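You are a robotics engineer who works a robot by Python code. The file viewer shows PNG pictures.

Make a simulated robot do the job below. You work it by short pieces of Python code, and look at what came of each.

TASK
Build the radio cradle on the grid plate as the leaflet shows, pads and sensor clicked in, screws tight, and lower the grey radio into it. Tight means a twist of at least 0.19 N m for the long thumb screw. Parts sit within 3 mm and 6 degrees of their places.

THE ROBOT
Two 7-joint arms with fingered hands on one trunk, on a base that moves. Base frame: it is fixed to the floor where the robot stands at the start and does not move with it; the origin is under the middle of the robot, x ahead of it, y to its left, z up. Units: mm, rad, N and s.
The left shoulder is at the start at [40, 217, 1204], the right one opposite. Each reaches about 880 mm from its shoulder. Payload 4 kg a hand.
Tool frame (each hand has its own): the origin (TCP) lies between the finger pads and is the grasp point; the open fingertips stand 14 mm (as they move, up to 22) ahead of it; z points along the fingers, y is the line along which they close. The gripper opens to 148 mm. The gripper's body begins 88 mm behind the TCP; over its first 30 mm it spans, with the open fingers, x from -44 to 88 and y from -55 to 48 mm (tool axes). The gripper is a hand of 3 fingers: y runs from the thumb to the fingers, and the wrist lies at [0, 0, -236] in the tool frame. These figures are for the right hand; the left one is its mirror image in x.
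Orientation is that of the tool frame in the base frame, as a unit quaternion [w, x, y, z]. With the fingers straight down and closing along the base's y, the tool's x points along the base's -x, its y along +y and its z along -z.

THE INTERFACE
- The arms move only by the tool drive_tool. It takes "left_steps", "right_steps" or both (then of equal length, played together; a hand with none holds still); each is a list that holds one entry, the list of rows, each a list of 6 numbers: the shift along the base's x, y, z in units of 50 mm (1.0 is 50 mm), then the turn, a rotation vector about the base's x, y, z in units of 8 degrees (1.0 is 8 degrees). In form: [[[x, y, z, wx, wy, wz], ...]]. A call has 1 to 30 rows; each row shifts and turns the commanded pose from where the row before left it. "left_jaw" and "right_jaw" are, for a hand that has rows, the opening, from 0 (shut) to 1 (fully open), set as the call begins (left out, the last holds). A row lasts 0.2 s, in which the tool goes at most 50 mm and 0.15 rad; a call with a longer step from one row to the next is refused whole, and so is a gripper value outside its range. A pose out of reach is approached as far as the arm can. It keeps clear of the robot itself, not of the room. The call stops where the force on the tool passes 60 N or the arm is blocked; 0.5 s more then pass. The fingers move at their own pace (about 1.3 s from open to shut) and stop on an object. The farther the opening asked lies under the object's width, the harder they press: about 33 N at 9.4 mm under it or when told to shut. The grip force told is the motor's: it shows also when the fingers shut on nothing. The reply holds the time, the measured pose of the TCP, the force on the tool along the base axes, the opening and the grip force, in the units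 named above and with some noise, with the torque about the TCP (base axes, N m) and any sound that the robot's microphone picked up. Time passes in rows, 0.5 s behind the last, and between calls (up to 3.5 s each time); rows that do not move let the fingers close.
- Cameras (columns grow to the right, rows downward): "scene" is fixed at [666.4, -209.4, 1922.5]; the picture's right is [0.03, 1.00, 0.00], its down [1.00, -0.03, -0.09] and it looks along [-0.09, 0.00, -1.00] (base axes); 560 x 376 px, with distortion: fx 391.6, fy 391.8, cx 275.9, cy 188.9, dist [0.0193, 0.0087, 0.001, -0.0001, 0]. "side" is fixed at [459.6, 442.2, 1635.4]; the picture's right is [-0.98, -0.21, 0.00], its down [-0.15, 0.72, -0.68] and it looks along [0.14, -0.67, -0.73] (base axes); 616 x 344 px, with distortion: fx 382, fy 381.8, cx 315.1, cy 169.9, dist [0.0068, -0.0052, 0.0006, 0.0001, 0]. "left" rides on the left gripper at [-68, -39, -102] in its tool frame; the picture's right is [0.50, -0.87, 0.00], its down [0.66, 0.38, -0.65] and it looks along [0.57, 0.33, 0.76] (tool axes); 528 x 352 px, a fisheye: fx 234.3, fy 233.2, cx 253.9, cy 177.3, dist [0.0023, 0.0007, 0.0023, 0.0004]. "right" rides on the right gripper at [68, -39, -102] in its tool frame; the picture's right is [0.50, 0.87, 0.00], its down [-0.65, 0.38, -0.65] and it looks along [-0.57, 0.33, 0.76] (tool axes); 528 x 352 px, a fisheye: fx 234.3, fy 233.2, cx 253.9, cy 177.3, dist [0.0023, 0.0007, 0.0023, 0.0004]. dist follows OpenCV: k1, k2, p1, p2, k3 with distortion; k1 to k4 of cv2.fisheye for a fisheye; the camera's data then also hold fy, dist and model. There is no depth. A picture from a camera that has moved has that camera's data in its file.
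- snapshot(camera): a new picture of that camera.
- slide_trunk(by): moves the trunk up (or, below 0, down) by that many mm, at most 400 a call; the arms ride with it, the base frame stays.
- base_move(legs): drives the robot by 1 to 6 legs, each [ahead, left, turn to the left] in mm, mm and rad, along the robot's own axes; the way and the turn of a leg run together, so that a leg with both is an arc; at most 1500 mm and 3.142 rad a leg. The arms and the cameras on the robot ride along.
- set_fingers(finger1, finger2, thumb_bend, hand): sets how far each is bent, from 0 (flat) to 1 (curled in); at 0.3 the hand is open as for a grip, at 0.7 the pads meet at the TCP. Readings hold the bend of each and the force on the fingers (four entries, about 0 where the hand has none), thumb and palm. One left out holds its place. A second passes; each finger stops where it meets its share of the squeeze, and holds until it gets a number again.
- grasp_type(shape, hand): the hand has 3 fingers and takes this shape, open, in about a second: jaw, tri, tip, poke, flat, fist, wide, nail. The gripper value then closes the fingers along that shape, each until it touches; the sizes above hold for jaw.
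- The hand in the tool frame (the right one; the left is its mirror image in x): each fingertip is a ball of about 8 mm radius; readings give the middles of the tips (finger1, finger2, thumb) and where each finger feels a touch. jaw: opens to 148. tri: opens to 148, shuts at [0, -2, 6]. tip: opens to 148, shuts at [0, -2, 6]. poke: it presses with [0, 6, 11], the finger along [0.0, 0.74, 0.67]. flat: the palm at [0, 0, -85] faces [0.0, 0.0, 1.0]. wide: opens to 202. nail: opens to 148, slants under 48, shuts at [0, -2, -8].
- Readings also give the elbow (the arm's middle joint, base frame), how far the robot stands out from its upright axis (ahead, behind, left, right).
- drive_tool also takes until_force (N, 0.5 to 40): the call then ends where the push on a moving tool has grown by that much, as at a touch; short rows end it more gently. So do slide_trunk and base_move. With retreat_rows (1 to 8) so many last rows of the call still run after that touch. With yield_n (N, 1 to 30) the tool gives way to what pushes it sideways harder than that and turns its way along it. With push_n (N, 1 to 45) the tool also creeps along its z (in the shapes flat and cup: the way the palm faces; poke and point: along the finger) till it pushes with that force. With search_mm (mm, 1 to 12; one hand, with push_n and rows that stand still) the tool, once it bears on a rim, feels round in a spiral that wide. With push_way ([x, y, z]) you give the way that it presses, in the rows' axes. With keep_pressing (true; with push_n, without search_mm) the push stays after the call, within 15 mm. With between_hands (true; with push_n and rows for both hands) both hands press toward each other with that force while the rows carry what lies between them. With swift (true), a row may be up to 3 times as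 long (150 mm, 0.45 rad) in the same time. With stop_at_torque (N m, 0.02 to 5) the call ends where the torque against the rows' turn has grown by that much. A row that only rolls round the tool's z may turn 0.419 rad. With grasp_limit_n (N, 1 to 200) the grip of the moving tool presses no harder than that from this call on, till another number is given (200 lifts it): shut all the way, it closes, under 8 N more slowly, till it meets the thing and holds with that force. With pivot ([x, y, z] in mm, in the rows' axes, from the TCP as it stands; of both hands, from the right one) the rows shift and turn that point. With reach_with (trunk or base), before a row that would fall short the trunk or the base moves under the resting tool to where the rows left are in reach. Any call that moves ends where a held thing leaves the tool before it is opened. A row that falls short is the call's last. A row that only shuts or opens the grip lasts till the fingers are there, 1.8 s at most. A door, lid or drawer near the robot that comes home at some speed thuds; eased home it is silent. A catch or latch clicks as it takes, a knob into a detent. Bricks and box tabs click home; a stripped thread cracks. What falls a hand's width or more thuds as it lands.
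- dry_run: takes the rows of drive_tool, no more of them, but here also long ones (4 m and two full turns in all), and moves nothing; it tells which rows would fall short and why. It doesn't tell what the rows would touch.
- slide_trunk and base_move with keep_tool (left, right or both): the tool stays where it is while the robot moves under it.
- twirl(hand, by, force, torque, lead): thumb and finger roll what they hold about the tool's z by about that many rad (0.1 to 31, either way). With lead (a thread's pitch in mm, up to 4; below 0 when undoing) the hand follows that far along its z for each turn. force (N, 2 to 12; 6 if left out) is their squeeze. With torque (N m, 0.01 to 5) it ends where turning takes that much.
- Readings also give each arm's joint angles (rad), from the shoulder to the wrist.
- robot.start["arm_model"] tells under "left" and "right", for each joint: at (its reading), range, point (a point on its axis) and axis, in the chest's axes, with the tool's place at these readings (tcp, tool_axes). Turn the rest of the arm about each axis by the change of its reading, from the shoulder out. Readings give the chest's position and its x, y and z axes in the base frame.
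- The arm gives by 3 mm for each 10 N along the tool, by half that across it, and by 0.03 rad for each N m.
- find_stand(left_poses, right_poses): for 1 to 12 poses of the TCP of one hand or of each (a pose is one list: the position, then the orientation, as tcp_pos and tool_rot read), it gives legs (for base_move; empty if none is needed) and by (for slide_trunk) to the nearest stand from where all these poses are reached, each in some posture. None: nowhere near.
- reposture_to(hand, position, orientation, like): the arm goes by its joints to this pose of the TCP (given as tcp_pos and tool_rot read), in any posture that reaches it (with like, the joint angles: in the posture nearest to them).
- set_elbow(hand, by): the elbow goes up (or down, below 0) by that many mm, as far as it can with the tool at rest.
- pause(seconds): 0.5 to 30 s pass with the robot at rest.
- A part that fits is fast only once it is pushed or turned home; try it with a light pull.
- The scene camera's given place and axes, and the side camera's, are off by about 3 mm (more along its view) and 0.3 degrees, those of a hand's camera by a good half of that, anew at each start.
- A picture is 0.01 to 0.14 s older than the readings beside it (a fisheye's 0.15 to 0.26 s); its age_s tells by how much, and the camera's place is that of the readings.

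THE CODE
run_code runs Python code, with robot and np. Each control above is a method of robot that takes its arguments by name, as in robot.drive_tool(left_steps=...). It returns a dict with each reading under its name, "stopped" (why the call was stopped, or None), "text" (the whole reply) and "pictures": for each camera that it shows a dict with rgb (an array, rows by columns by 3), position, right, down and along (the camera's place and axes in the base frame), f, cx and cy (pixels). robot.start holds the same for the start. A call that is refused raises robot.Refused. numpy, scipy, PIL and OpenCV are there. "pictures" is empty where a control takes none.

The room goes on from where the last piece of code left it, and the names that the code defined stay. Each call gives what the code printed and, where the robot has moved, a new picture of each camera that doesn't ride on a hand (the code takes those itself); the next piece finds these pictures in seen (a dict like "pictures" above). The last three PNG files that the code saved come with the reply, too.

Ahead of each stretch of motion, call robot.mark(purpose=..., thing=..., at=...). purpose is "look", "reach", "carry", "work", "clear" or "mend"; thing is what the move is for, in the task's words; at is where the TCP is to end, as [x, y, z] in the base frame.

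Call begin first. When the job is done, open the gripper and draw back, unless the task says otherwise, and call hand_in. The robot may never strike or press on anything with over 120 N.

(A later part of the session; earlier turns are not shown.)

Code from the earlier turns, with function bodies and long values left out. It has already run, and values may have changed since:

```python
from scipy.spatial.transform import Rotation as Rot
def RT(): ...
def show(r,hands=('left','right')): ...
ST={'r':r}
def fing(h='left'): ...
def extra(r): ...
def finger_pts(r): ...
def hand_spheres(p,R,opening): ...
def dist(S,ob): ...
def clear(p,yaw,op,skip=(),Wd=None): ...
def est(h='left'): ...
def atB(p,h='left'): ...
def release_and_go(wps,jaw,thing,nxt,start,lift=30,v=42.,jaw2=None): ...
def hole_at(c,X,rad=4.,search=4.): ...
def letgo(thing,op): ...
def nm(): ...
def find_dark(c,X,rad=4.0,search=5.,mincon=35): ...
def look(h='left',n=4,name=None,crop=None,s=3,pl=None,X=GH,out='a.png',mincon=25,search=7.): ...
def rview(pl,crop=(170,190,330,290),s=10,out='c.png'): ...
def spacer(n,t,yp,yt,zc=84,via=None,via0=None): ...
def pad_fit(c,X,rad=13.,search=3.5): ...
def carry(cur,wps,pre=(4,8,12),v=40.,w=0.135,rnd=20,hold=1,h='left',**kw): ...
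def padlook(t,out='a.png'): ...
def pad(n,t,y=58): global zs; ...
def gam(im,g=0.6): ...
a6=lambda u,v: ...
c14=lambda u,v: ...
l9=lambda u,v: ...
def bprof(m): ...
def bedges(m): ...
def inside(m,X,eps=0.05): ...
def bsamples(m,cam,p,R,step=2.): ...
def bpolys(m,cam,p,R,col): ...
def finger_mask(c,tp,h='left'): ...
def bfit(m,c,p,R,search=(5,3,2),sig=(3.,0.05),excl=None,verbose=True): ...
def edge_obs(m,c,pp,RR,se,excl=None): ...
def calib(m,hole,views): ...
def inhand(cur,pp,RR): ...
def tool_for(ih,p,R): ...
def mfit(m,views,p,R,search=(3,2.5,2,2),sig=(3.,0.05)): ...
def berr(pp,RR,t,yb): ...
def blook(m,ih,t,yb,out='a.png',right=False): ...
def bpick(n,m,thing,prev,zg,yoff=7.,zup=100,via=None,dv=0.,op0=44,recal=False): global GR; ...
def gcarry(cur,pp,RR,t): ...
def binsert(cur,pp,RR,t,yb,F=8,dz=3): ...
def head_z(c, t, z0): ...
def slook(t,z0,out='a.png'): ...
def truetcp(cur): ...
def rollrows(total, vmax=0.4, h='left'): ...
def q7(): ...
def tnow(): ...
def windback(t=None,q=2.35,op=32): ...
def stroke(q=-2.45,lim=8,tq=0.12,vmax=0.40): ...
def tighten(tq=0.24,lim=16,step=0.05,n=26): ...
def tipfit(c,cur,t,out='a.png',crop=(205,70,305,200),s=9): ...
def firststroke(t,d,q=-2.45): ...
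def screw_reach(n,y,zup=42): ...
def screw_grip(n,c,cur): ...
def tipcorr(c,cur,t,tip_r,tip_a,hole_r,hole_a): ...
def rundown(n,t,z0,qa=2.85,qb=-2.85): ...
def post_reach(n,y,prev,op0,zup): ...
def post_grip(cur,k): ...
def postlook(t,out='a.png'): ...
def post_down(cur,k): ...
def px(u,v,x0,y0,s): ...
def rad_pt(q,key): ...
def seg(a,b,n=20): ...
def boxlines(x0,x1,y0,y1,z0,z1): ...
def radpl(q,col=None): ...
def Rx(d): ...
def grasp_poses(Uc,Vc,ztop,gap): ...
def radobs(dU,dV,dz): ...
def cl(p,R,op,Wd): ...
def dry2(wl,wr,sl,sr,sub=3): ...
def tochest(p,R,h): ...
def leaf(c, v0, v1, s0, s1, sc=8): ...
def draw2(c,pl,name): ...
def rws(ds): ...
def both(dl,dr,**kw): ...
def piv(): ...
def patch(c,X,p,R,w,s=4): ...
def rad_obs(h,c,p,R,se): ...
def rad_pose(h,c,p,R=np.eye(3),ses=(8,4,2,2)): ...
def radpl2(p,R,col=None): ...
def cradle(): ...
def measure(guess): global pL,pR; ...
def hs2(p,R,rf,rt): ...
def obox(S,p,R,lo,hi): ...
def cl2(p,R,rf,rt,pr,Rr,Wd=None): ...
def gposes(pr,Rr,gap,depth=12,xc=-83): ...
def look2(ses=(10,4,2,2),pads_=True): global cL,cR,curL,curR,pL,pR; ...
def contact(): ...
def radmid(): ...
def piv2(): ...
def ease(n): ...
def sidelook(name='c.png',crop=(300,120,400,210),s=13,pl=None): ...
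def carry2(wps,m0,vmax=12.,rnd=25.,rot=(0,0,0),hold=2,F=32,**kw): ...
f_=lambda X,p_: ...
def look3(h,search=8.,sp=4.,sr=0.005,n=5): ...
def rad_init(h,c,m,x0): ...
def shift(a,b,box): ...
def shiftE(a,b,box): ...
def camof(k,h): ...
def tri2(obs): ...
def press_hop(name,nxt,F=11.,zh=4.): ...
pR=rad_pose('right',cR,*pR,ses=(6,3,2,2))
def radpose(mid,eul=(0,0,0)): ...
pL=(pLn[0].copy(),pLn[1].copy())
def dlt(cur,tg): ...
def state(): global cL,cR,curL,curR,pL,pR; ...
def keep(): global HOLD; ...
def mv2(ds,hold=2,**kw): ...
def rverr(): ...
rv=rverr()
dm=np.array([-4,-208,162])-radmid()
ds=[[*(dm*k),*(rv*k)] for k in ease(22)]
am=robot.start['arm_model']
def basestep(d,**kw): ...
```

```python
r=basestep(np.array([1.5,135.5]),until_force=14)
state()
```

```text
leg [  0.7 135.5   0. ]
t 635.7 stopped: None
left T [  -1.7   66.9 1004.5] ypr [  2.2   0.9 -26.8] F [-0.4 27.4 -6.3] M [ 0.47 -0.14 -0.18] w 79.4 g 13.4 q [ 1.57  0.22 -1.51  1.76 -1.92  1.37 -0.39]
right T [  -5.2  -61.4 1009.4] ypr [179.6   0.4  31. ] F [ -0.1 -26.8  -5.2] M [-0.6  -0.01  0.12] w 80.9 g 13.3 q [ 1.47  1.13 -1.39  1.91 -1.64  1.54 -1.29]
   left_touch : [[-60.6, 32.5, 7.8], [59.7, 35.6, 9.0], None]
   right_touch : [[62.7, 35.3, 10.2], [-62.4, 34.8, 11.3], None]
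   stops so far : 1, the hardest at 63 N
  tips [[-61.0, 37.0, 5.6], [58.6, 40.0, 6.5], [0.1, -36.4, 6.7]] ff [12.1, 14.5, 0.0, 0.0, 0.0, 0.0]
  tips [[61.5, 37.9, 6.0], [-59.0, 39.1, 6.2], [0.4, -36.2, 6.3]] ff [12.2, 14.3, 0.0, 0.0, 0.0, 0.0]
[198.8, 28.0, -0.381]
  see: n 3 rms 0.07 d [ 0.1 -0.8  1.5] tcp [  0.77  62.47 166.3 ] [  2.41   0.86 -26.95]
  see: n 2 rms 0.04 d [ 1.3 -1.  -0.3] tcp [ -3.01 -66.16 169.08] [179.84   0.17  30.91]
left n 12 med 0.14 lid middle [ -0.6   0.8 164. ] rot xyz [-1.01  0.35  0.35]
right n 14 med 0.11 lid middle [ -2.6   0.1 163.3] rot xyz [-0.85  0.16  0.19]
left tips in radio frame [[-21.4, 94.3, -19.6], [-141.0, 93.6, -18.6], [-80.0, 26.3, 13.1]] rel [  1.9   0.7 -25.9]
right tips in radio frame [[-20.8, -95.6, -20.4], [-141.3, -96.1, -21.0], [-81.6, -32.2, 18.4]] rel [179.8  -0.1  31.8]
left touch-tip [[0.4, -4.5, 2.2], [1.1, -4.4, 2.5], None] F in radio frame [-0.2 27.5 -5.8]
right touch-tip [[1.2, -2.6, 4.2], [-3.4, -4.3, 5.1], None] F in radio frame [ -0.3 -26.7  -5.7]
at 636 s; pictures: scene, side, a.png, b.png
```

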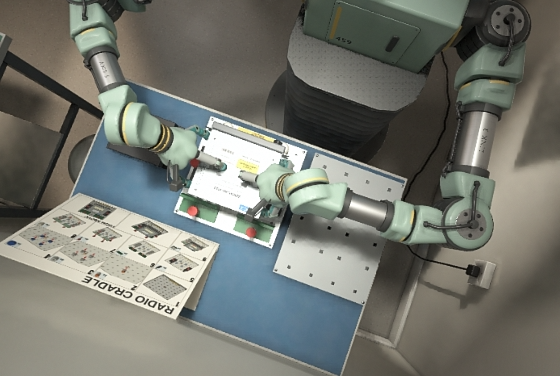

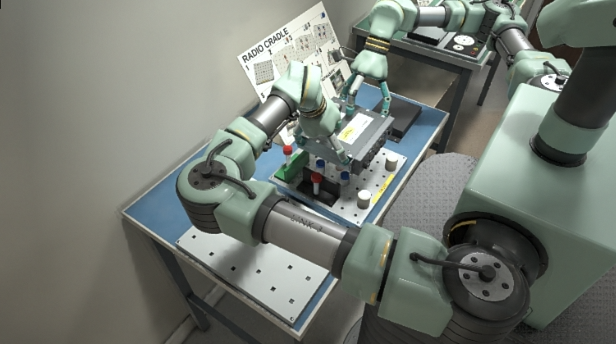

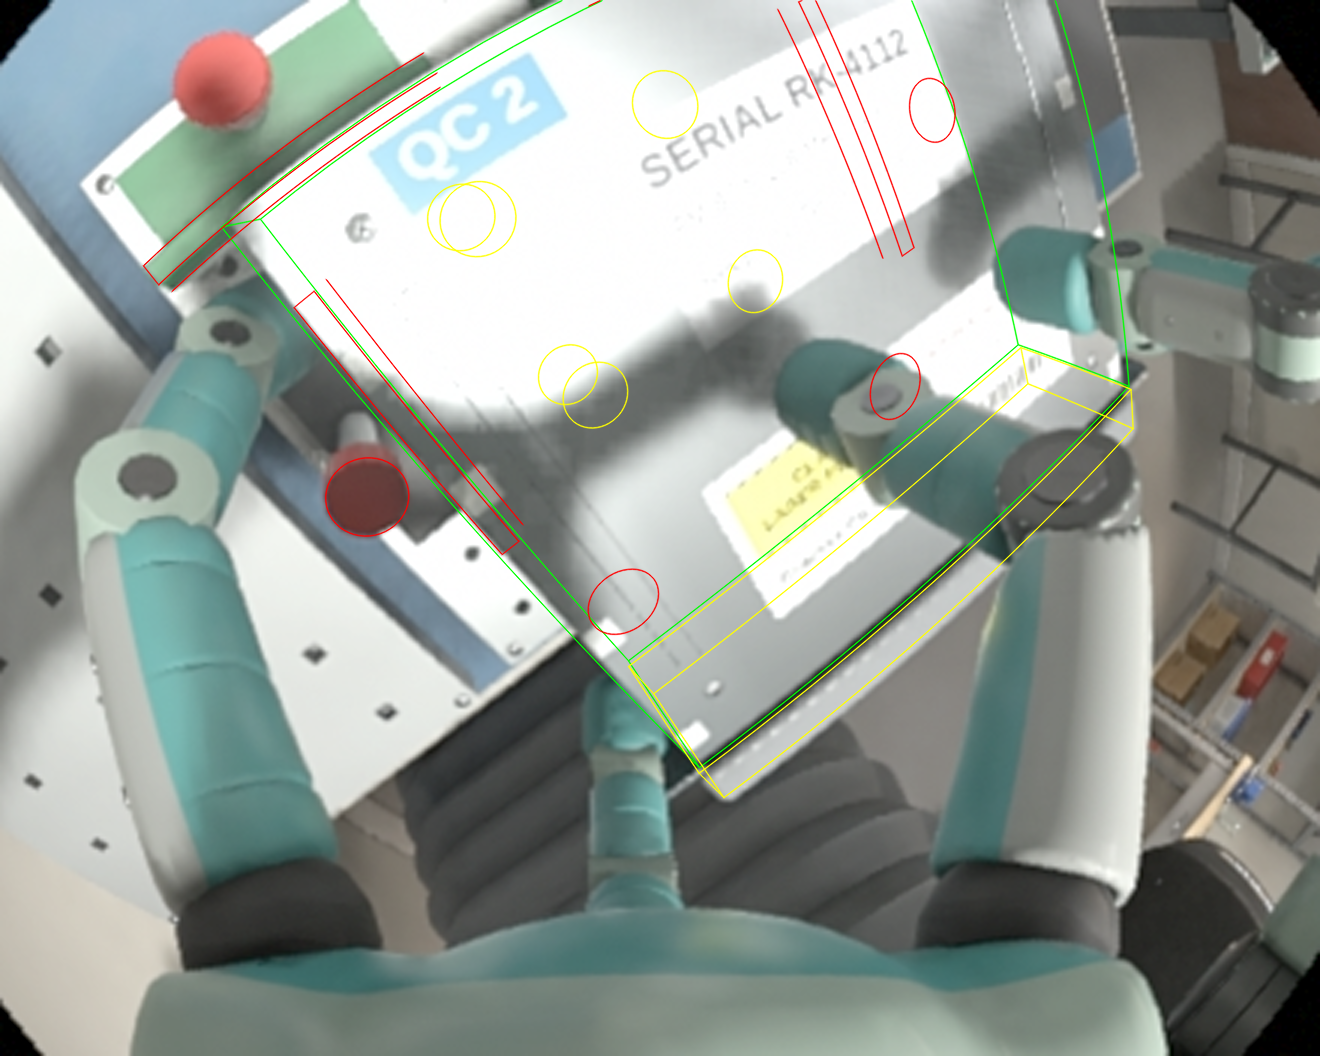

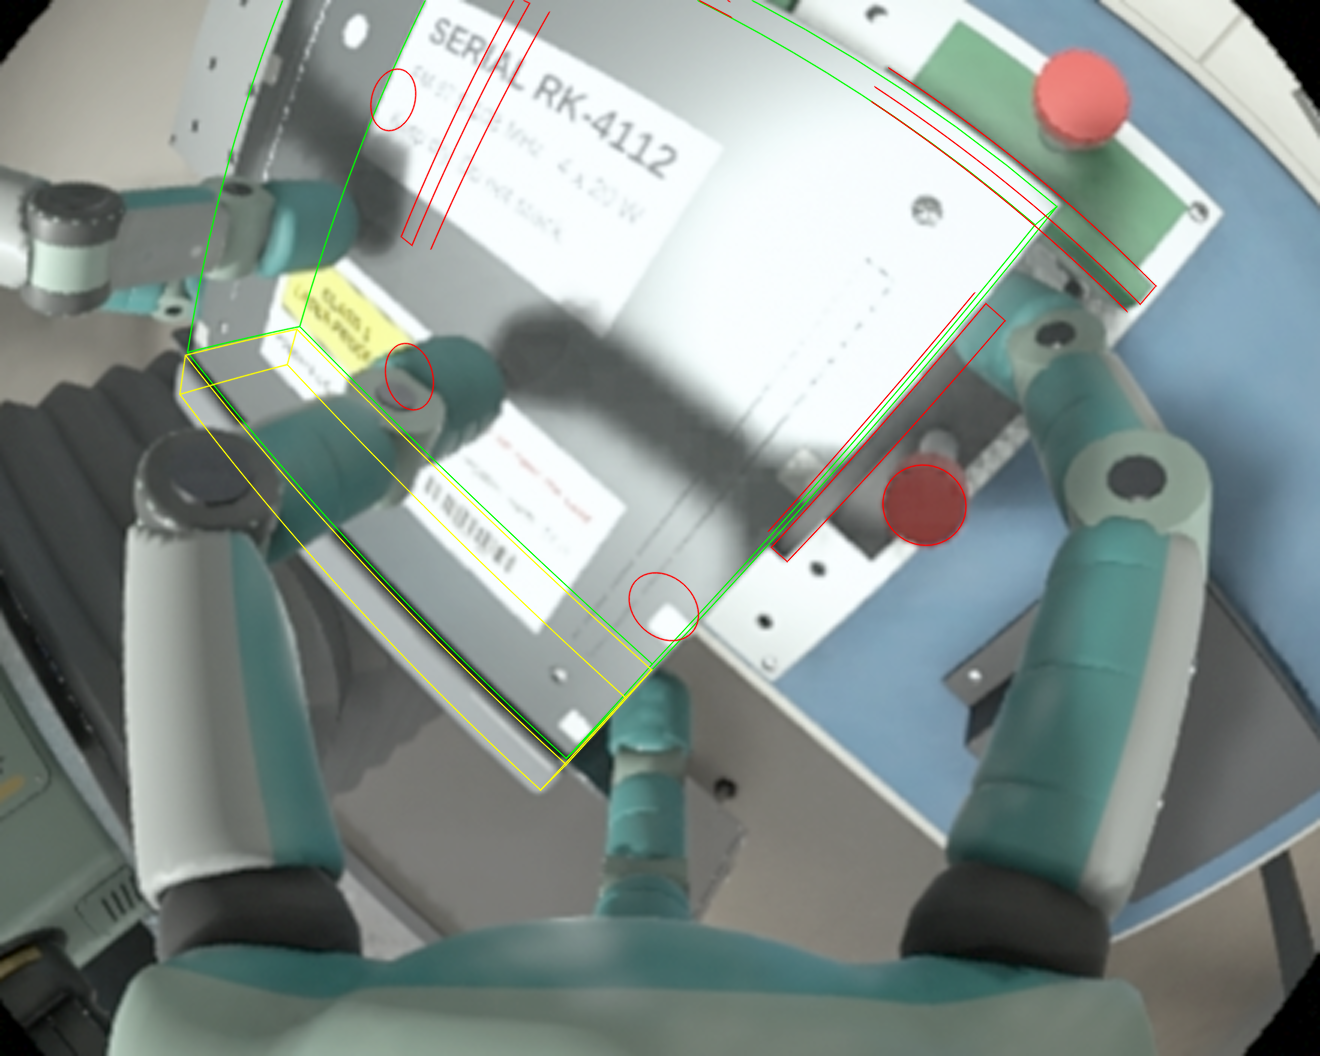

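```python
def trunk(by,**kw):
    r=robot.slide_trunk(by=float(by),**kw); ST['r']=r; show(r); extra(r); fing('left'); fing('right'); return r
r=trunk(-47,until_force=8)
state()
```

```text
t 639.1 stopped: None
left T [ -2.1  65.2 959.5] ypr [  2.1   0.9 -26.9] F [ 0.3 27.  -5.8] M [ 0.41 -0.15 -0.13] w 79.4 g 13.3 q [ 1.57  0.22 -1.51  1.76 -1.92  1.38 -0.39]
right T [ -6.  -61.3 963.6] ypr [179.6   0.4  31. ] F [ -0.2 -27.3  -5.8] M [-0.59  0.05  0.17] w 80.9 g 13.0 q [ 1.48  1.13 -1.4   1.91 -1.64  1.54 -1.28]
   left_touch : [[-61.2, 32.2, 8.5], [58.9, 36.0, 8.6], None]
   right_touch : [[63.5, 35.2, 10.5], [-61.8, 36.4, 11.1], None]
   stops so far : 1, the hardest at 63 N
  tips [[-61.0, 37.0, 5.6], [58.6, 40.0, 6.5], [0.1, -36.4, 6.7]] ff [12.4, 14.4, 0.1, 0.0, 0.1, 0.0]
  tips [[61.5, 37.9, 6.0], [-59.0, 39.1, 6.2], [0.4, -36.2, 6.3]] ff [12.0, 14.6, 0.0, 0.1, 0.1, 0.1]
  see: n 3 rms 0.06 d [-0.1 -1.5  2. ] tcp [  0.42  62.84 120.1 ] [  2.46   0.83 -26.94]
  see: n 2 rms 0.03 d [ 1.  -1.1 -0.4] tcp [ -3.27 -65.03 123.39] [179.92   0.19  30.92]
left n 13 med 0.19 lid middle [ -1.    1.2 117.5] rot xyz [-0.85  0.31  0.35]
right n 14 med 0.08 lid middle [ -2.8   1.3 117.7] rot xyz [-0.77  0.16  0.26]
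left tips in radio frame [[-21.4, 94.3, -19.5], [-141.0, 93.5, -18.5], [-79.9, 26.4, 13.3]] rel [  2.    0.7 -26.1]
right tips in radio frame [[-20.9, -95.7, -20.3], [-141.4, -96.1, -21.0], [-81.7, -32.3, 18.4]] rel [179.8  -0.1  31.7]
left touch-tip [[-0.2, -4.8, 2.9], [0.3, -4.0, 2.1], None] F in radio frame [ 0.5 27.1 -5.4]
right touch-tip [[2.0, -2.7, 4.5], [-2.8, -2.7, 4.9], None] F in radio frame [ -0.3 -27.2  -6.2]
at 639 s; pictures: scene, side, a.png, b.png
```

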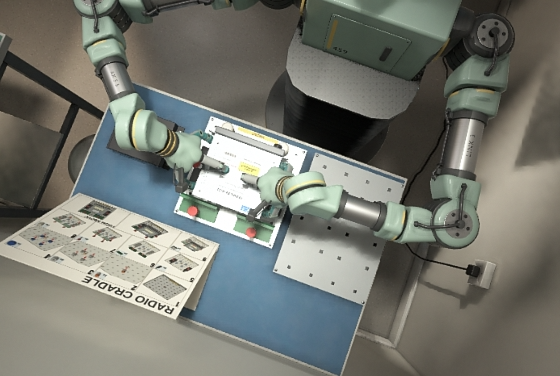

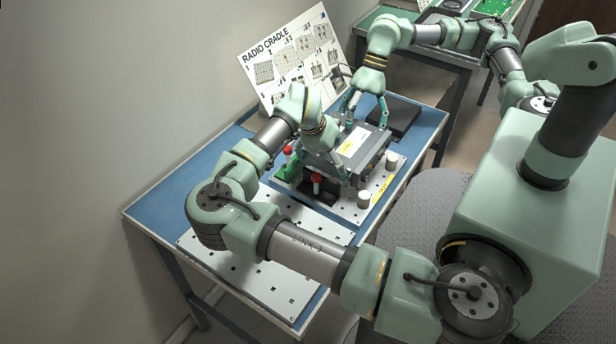

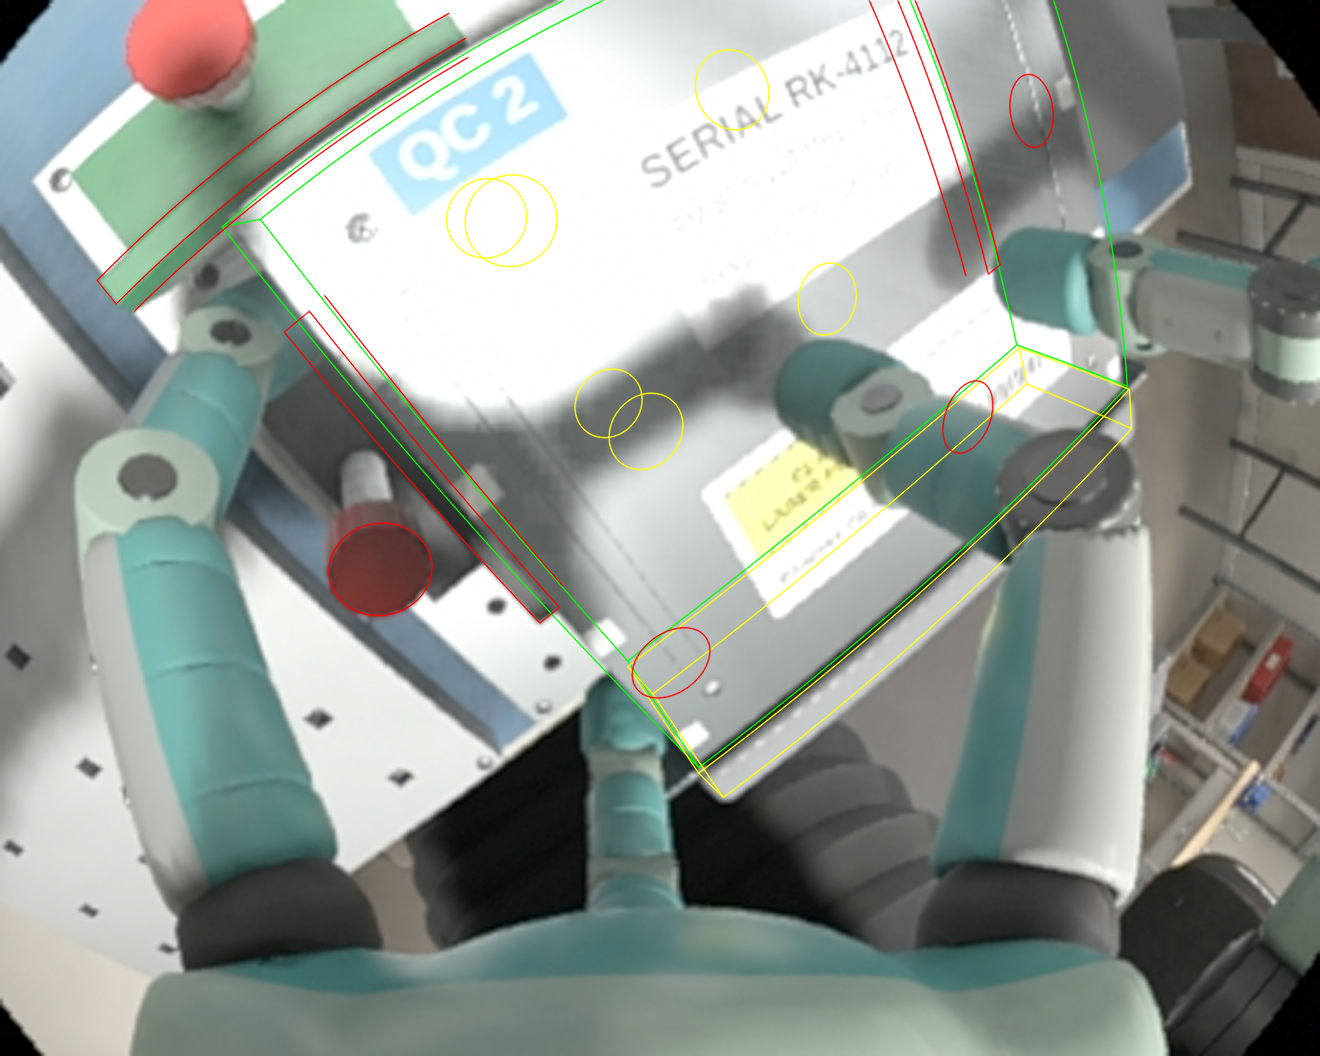

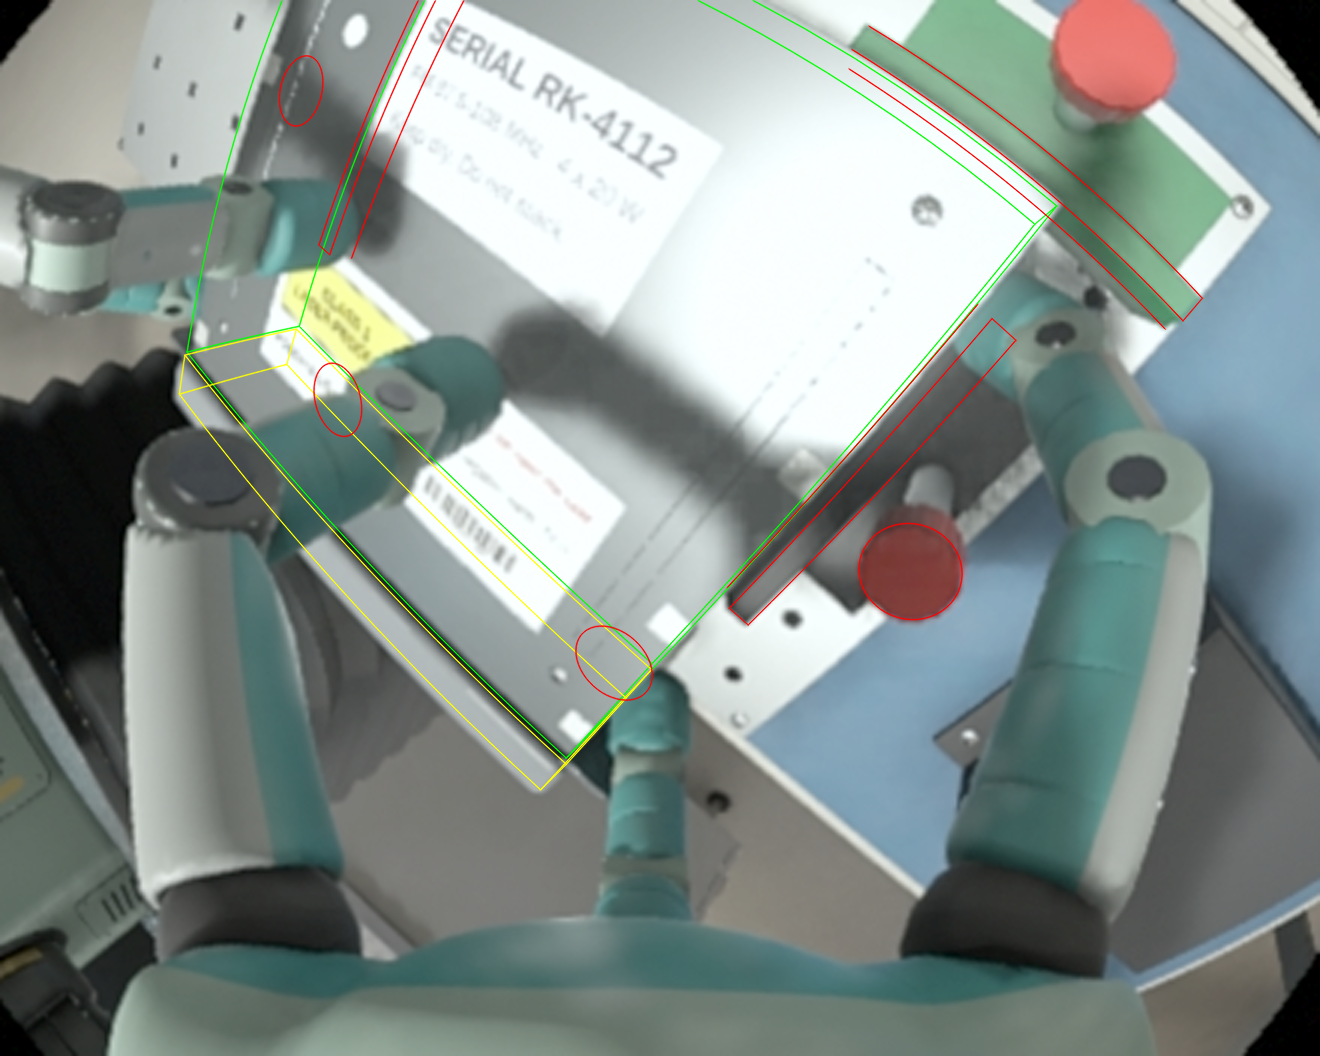

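```python
r=trunk(-39,until_force=5)
state()
```

```text
t 641.8 stopped: the force on the tool changed by as much as was asked; the commanded pose is now the measured one
left T [ -1.4  71.3 926.9] ypr [  2.3   1.  -26. ] F [ 0.1 16.2 -4.4] M [ 0.23 -0.18 -0.08] w 75.1 g 7.9 q [ 1.56  0.23 -1.51  1.76 -1.94  1.39 -0.4 ]
right T [ -4.7 -66.5 930.9] ypr [179.6   0.2  30. ] F [ -0.7 -16.5  -4.6] M [-0.28 -0.06  0.07] w 76.1 g 7.5 q [ 1.46  1.13 -1.39  1.91 -1.66  1.55 -1.29]
   left_touch : [[-60.2, 26.4, 10.0], [59.3, 30.2, 8.9], None]
   right_touch : [[62.0, 27.9, 11.3], [-62.0, 28.8, 11.4], None]
   stops so far : 1, the hardest at 63 N
  tips [[-60.6, 31.2, 6.5], [58.6, 35.5, 6.1], [0.1, -36.4, 6.7]] ff [7.6, 8.6, 0.0, 0.0, 0.0, 0.1]
  tips [[60.9, 32.1, 7.3], [-59.0, 33.0, 6.7], [0.4, -36.2, 6.3]] ff [7.3, 8.9, 0.0, 0.0, 0.0, 0.0]
  see: n 1 rms 0.03 d [-0.5 -2.3  0.1] tcp [-0.47 67.04 87.27] [  2.57   1.05 -26.01]
  see: n 2 rms 0.05 d [ 0.9  1.5 -0.5] tcp [ -3.22 -67.96  91.51] [179.5    0.12  30.21]
left n 14 med 0.14 lid middle [-2.   1.6 86.6] rot xyz [-1.06  0.42  0.15]
right n 14 med 0.12 lid middle [-2.1  1.1 87.2] rot xyz [-0.76  0.14 -0.13]
left tips in radio frame [[-21.8, 93.2, -19.0], [-141.1, 93.6, -17.1], [-79.8, 30.0, 11.0]] rel [  2.2   0.7 -24.9]
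right tips in radio frame [[-21.7, -93.2, -19.6], [-141.6, -93.7, -19.1], [-81.8, -34.9, 16.7]] rel [179.7   0.1  31. ]
left touch-tip [[0.4, -4.8, 3.5], [0.7, -5.3, 2.8], None] F in radio frame [ 0.1 16.2 -4.1]
right touch-tip [[1.1, -4.2, 4.0], [-3.0, -4.2, 4.7], None] F in radio frame [ -0.7 -16.4  -4.9]
at 642 s; pictures: scene, side, a.png, b.png
```

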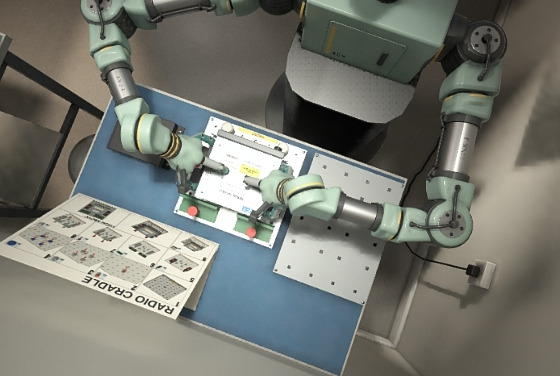

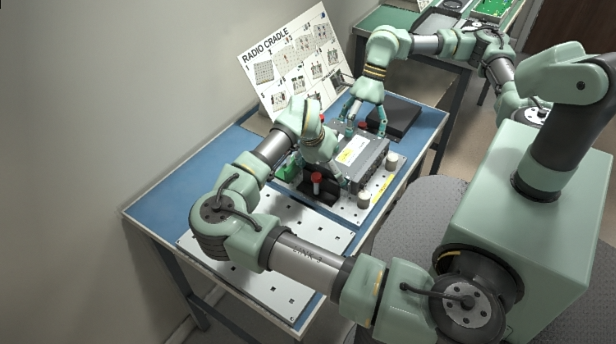

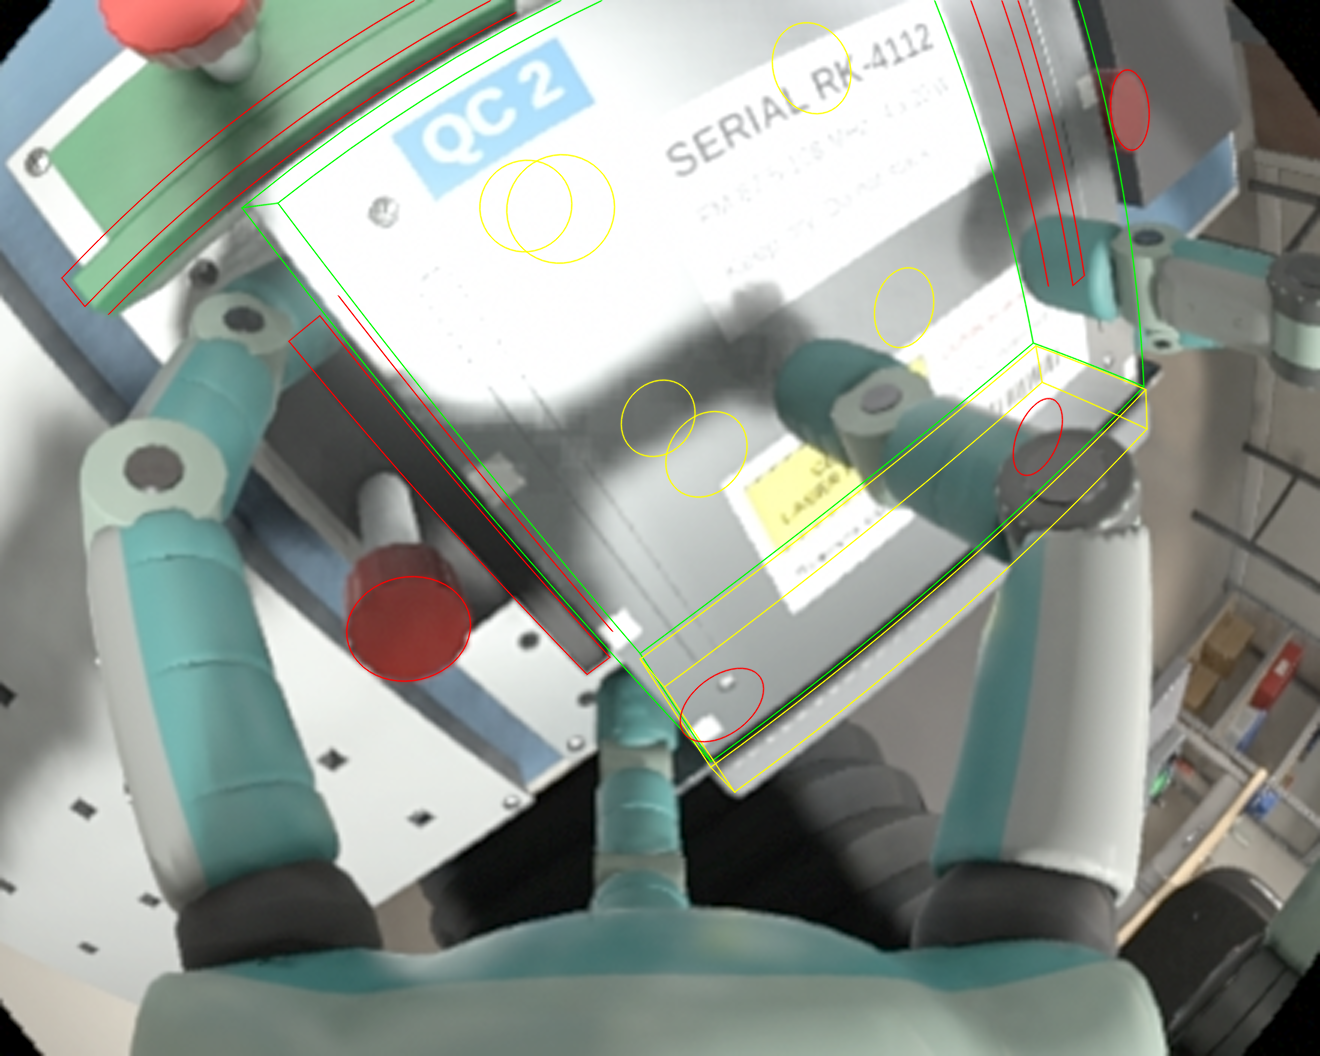

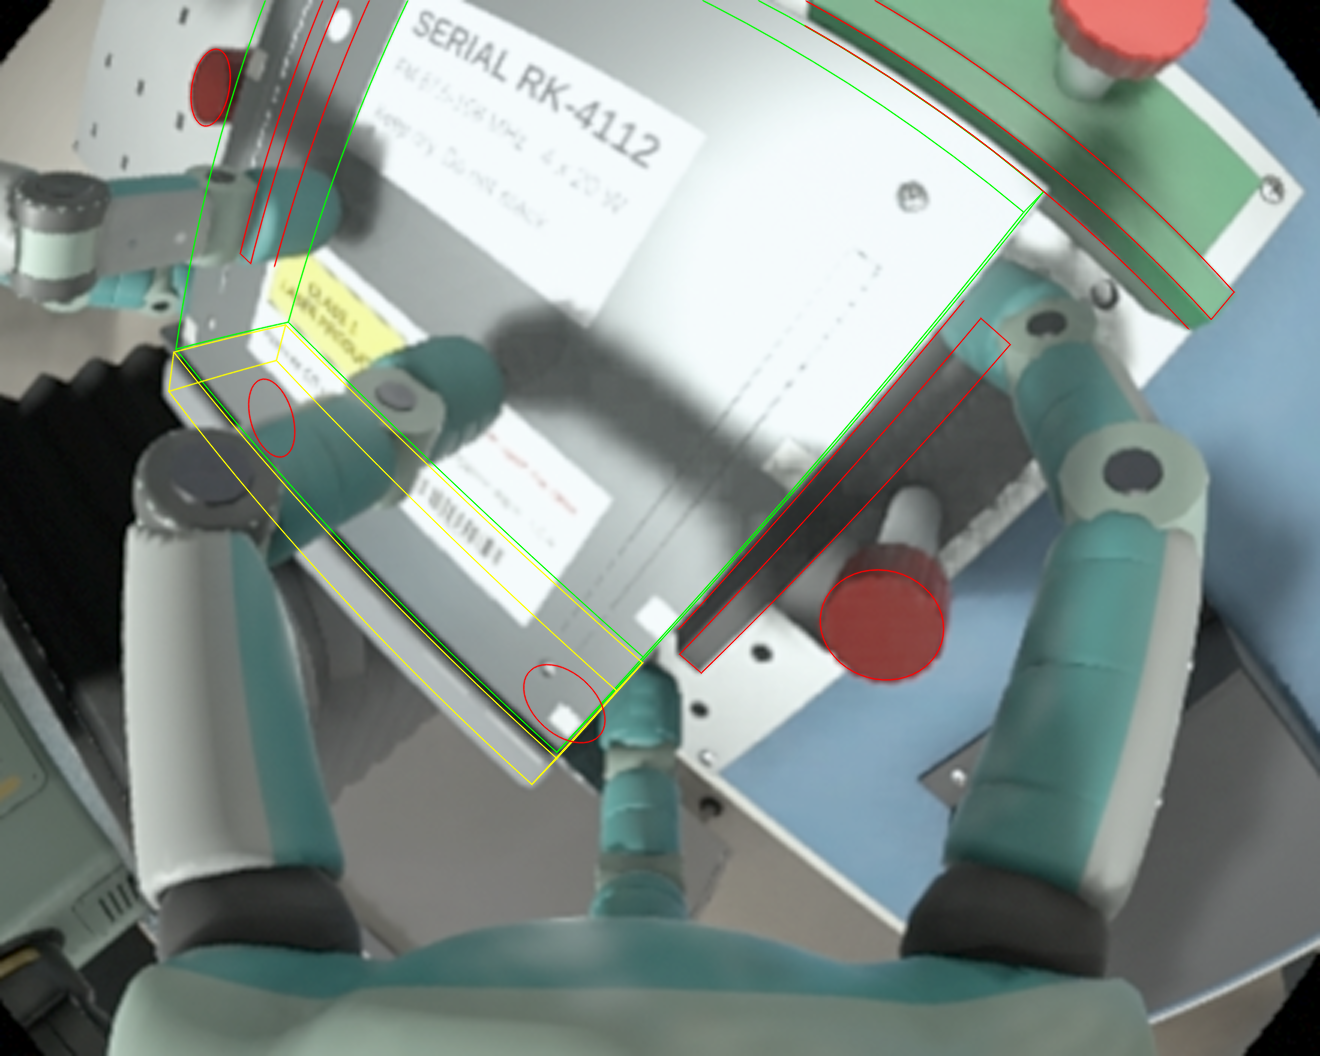

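```python
FSQ=17
ds=[[0.7,-0.2,-0.2,0.2,0,0],[0.7,-0.2,-0.4,0.2,0,0],[0.3,-0.1,-0.9,0.2,0,0],[0,0,-1,0.1,0,0],[0,0,-1,0,0,0],[0,0,-0.7,0,0,0]]
r=mv2(ds); state()
```

```text
t 643.1 stopped: stopped in row 4 (left hand): the held thing left the tool; the commanded pose is now the measured one
left T [  0.1  72.4 927.4] ypr [  1.6   1.4 -25.9] F [-0.1 15.5 -0.3] M [ 0.28  0.36 -0.3 ] w 74.4 g 7.8 q [ 1.56  0.22 -1.51  1.74 -1.93  1.39 -0.43]
right T [ -2.7 -63.6 931.8] ypr [-180.     0.2   30.8] F [ -1.4 -10.5  -1.6] M [-0.16 -0.17  0.29] w 79.9 g 4.9 q [ 1.45  1.13 -1.38  1.9  -1.65  1.54 -1.31]
   left_touch : [[-62.2, 24.4, 9.9], [61.6, 26.1, 10.5], None]
   right_touch : [[59.3, 32.7, 7.5], [-63.7, 32.9, 8.2], None]
   stops so far : 1, the hardest at 63 N
   stopped in row 4 (left hand) : the held thing left the tool; the commanded pose is now the measured one
  tips [[-62.0, 29.0, 7.2], [61.4, 31.2, 6.7], [-0.1, -35.6, 5.7]] ff [5.6, 9.5, 0.0, 0.0, 0.0, 0.0]
  tips [[59.3, 39.2, 4.8], [-63.5, 38.2, 4.7], [0.4, -36.2, 6.3]] ff [2.8, 7.3, 0.0, 0.1, 0.0, 0.0]
  see: n 2 rms 0.05 d [-0.4 -2.3 -0.1] tcp [ 2.57 67.65 86.82] [  1.76   1.3  -25.84]
  no pnp operands could not be broadcast together with shapes (0,2) (0,)  nominal [ -3.22 -67.59  91.73] [179.96   0.23  30.64]
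left n 12 med 0.1 lid middle [-1.1 -0.9 86.2] rot xyz [0.1  0.47 1.24]
right n 4 med 1.24 lid middle [  2.    0.3 100.3] rot xyz [12.41 -2.48 -4.39]
left tips in radio frame [[-16.0, 91.5, -20.4], [-139.3, 94.2, -17.7], [-77.3, 34.3, 10.8]] rel [  0.4   1.4 -25.9]
right tips in radio frame [[-21.5, -100.1, -14.3], [-143.9, -107.3, -6.2], [-83.6, -32.0, 11.7]] rel [-177.5    4.6   18.2]
left touch-tip [[-0.2, -4.6, 2.7], [0.2, -5.1, 3.8], None] F in radio frame [ 0.2 15.5 -0.3]
right touch-tip [[0.0, -6.5, 2.7], [-0.2, -5.3, 3.5], None] F in radio frame [ -1.7 -10.4  -1.6]
at 643 s; pictures: scene, side, a.png, b.png
```

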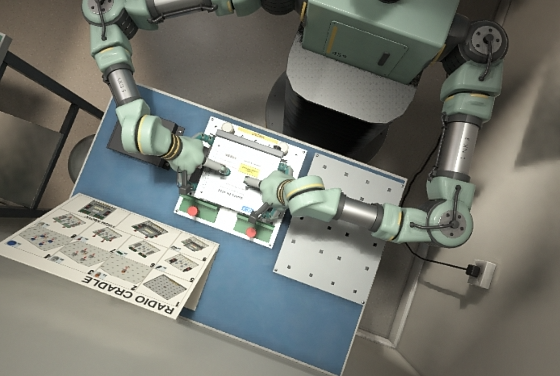

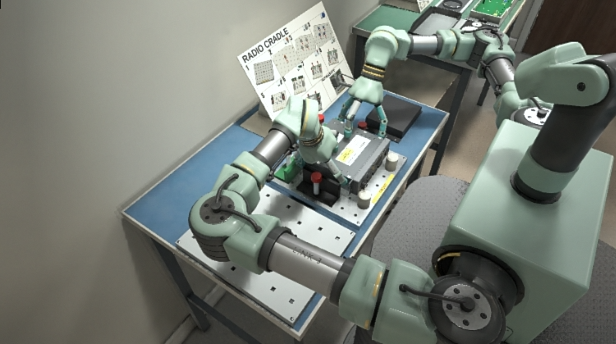

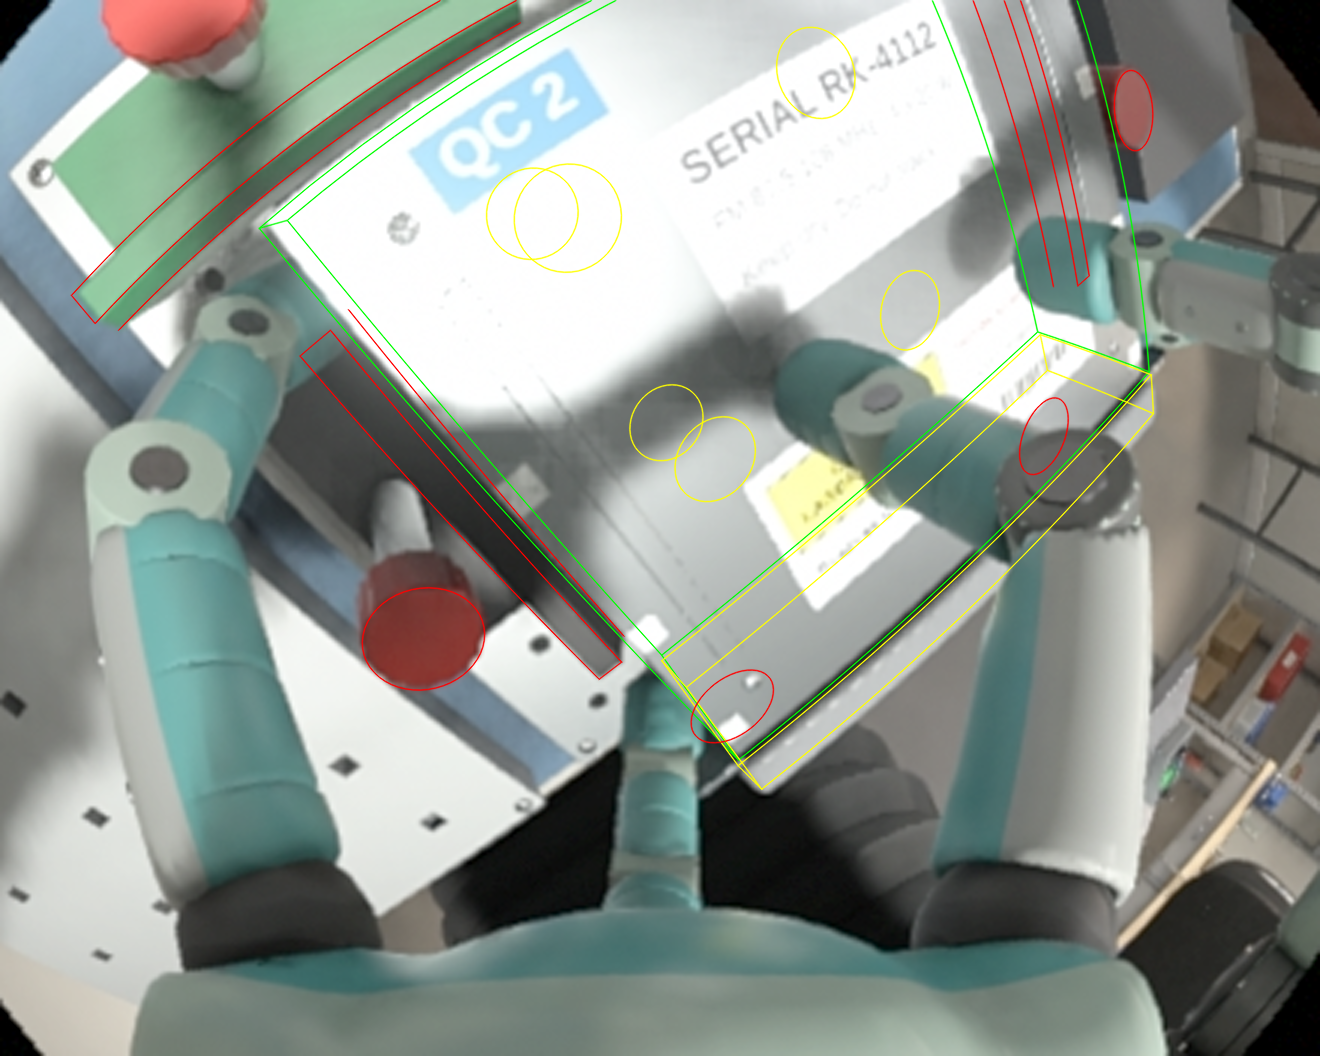

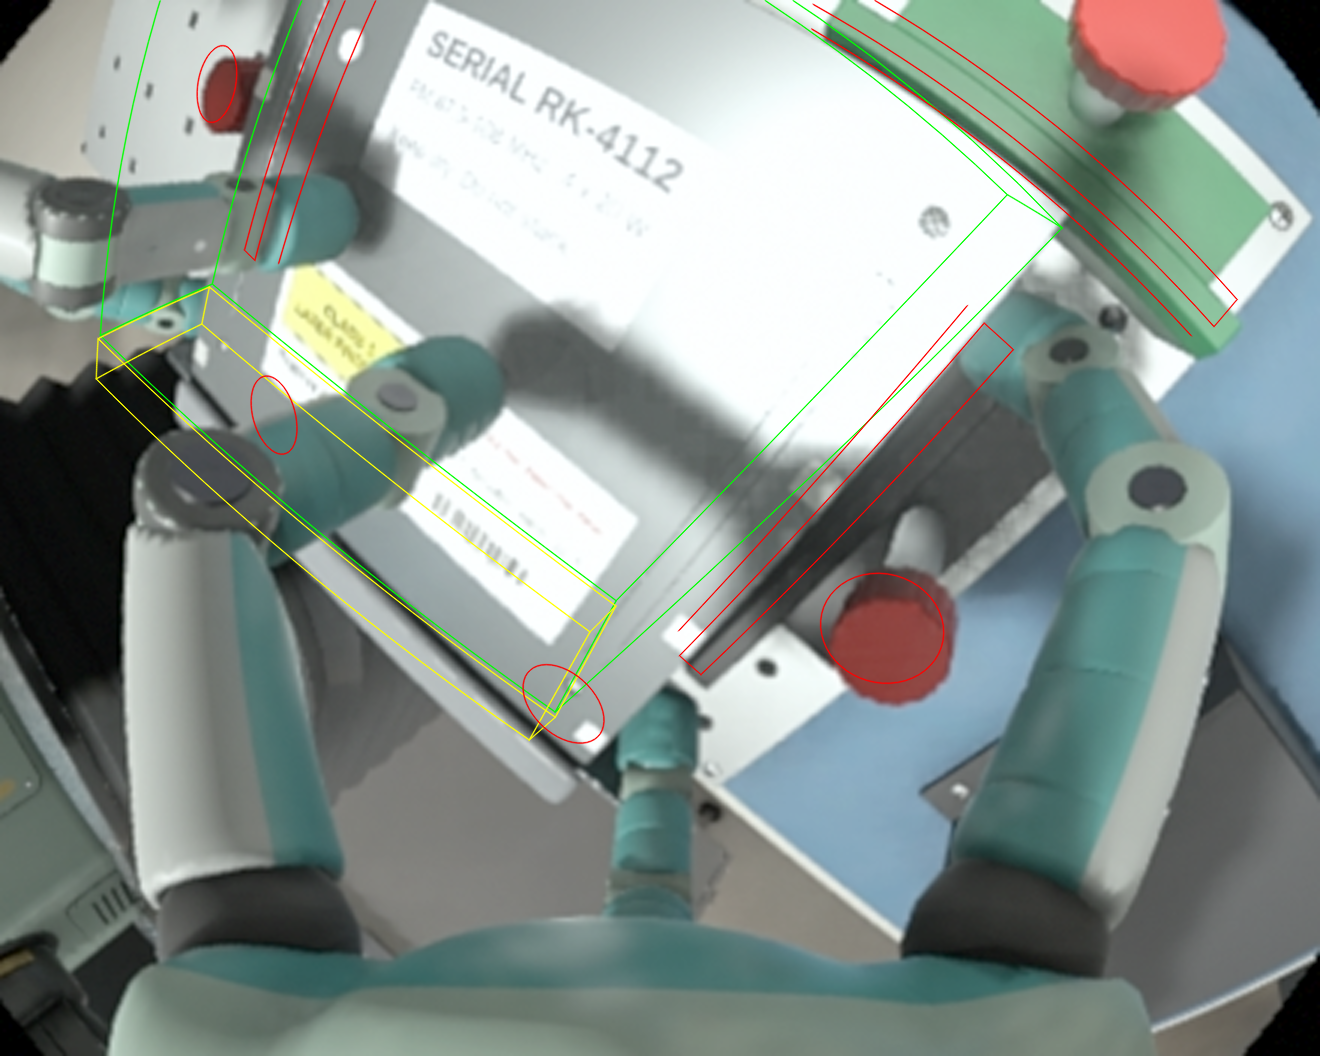

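```python
pR=(pL[0].copy(),pL[1].copy())
rs=robot.snapshot(camera='left'); print([k for k in rs.keys()][:40])
if 'left_force' in rs: ST['r']=rs; show(rs); fing('left'); fing('right')
look2(ses=(10,4,2,2))
```

```text
['stopped', 'text', 'taken', 'pictures']
  see: n 2 rms 0.05 d [-0.4 -2.3 -0.1] tcp [ 2.57 67.65 86.82] [  1.76   1.3  -25.84]
  no pnp operands could not be broadcast together with shapes (0,2) (0,)  nominal [ -3.22 -67.59  91.73] [179.96   0.23  30.64]
left n 12 med 0.11 lid middle [-1.1 -0.9 86.2] rot xyz [0.11 0.46 1.24]
right n 14 med 0.17 lid middle [-5.  -4.6 86.3] rot xyz [-0.01  0.12  1.46]
left tips in radio frame [[-16.0, 91.5, -20.4], [-139.3, 94.2, -17.7], [-77.3, 34.3, 10.8]] rel [  0.4   1.4 -25.9]
right tips in radio frame [[-22.9, -95.7, -18.8], [-145.6, -92.0, -17.9], [-80.1, -28.7, 18.5]] rel [178.8  -0.6  30.6]
at 643 s; pictures: a.png, b.png
```

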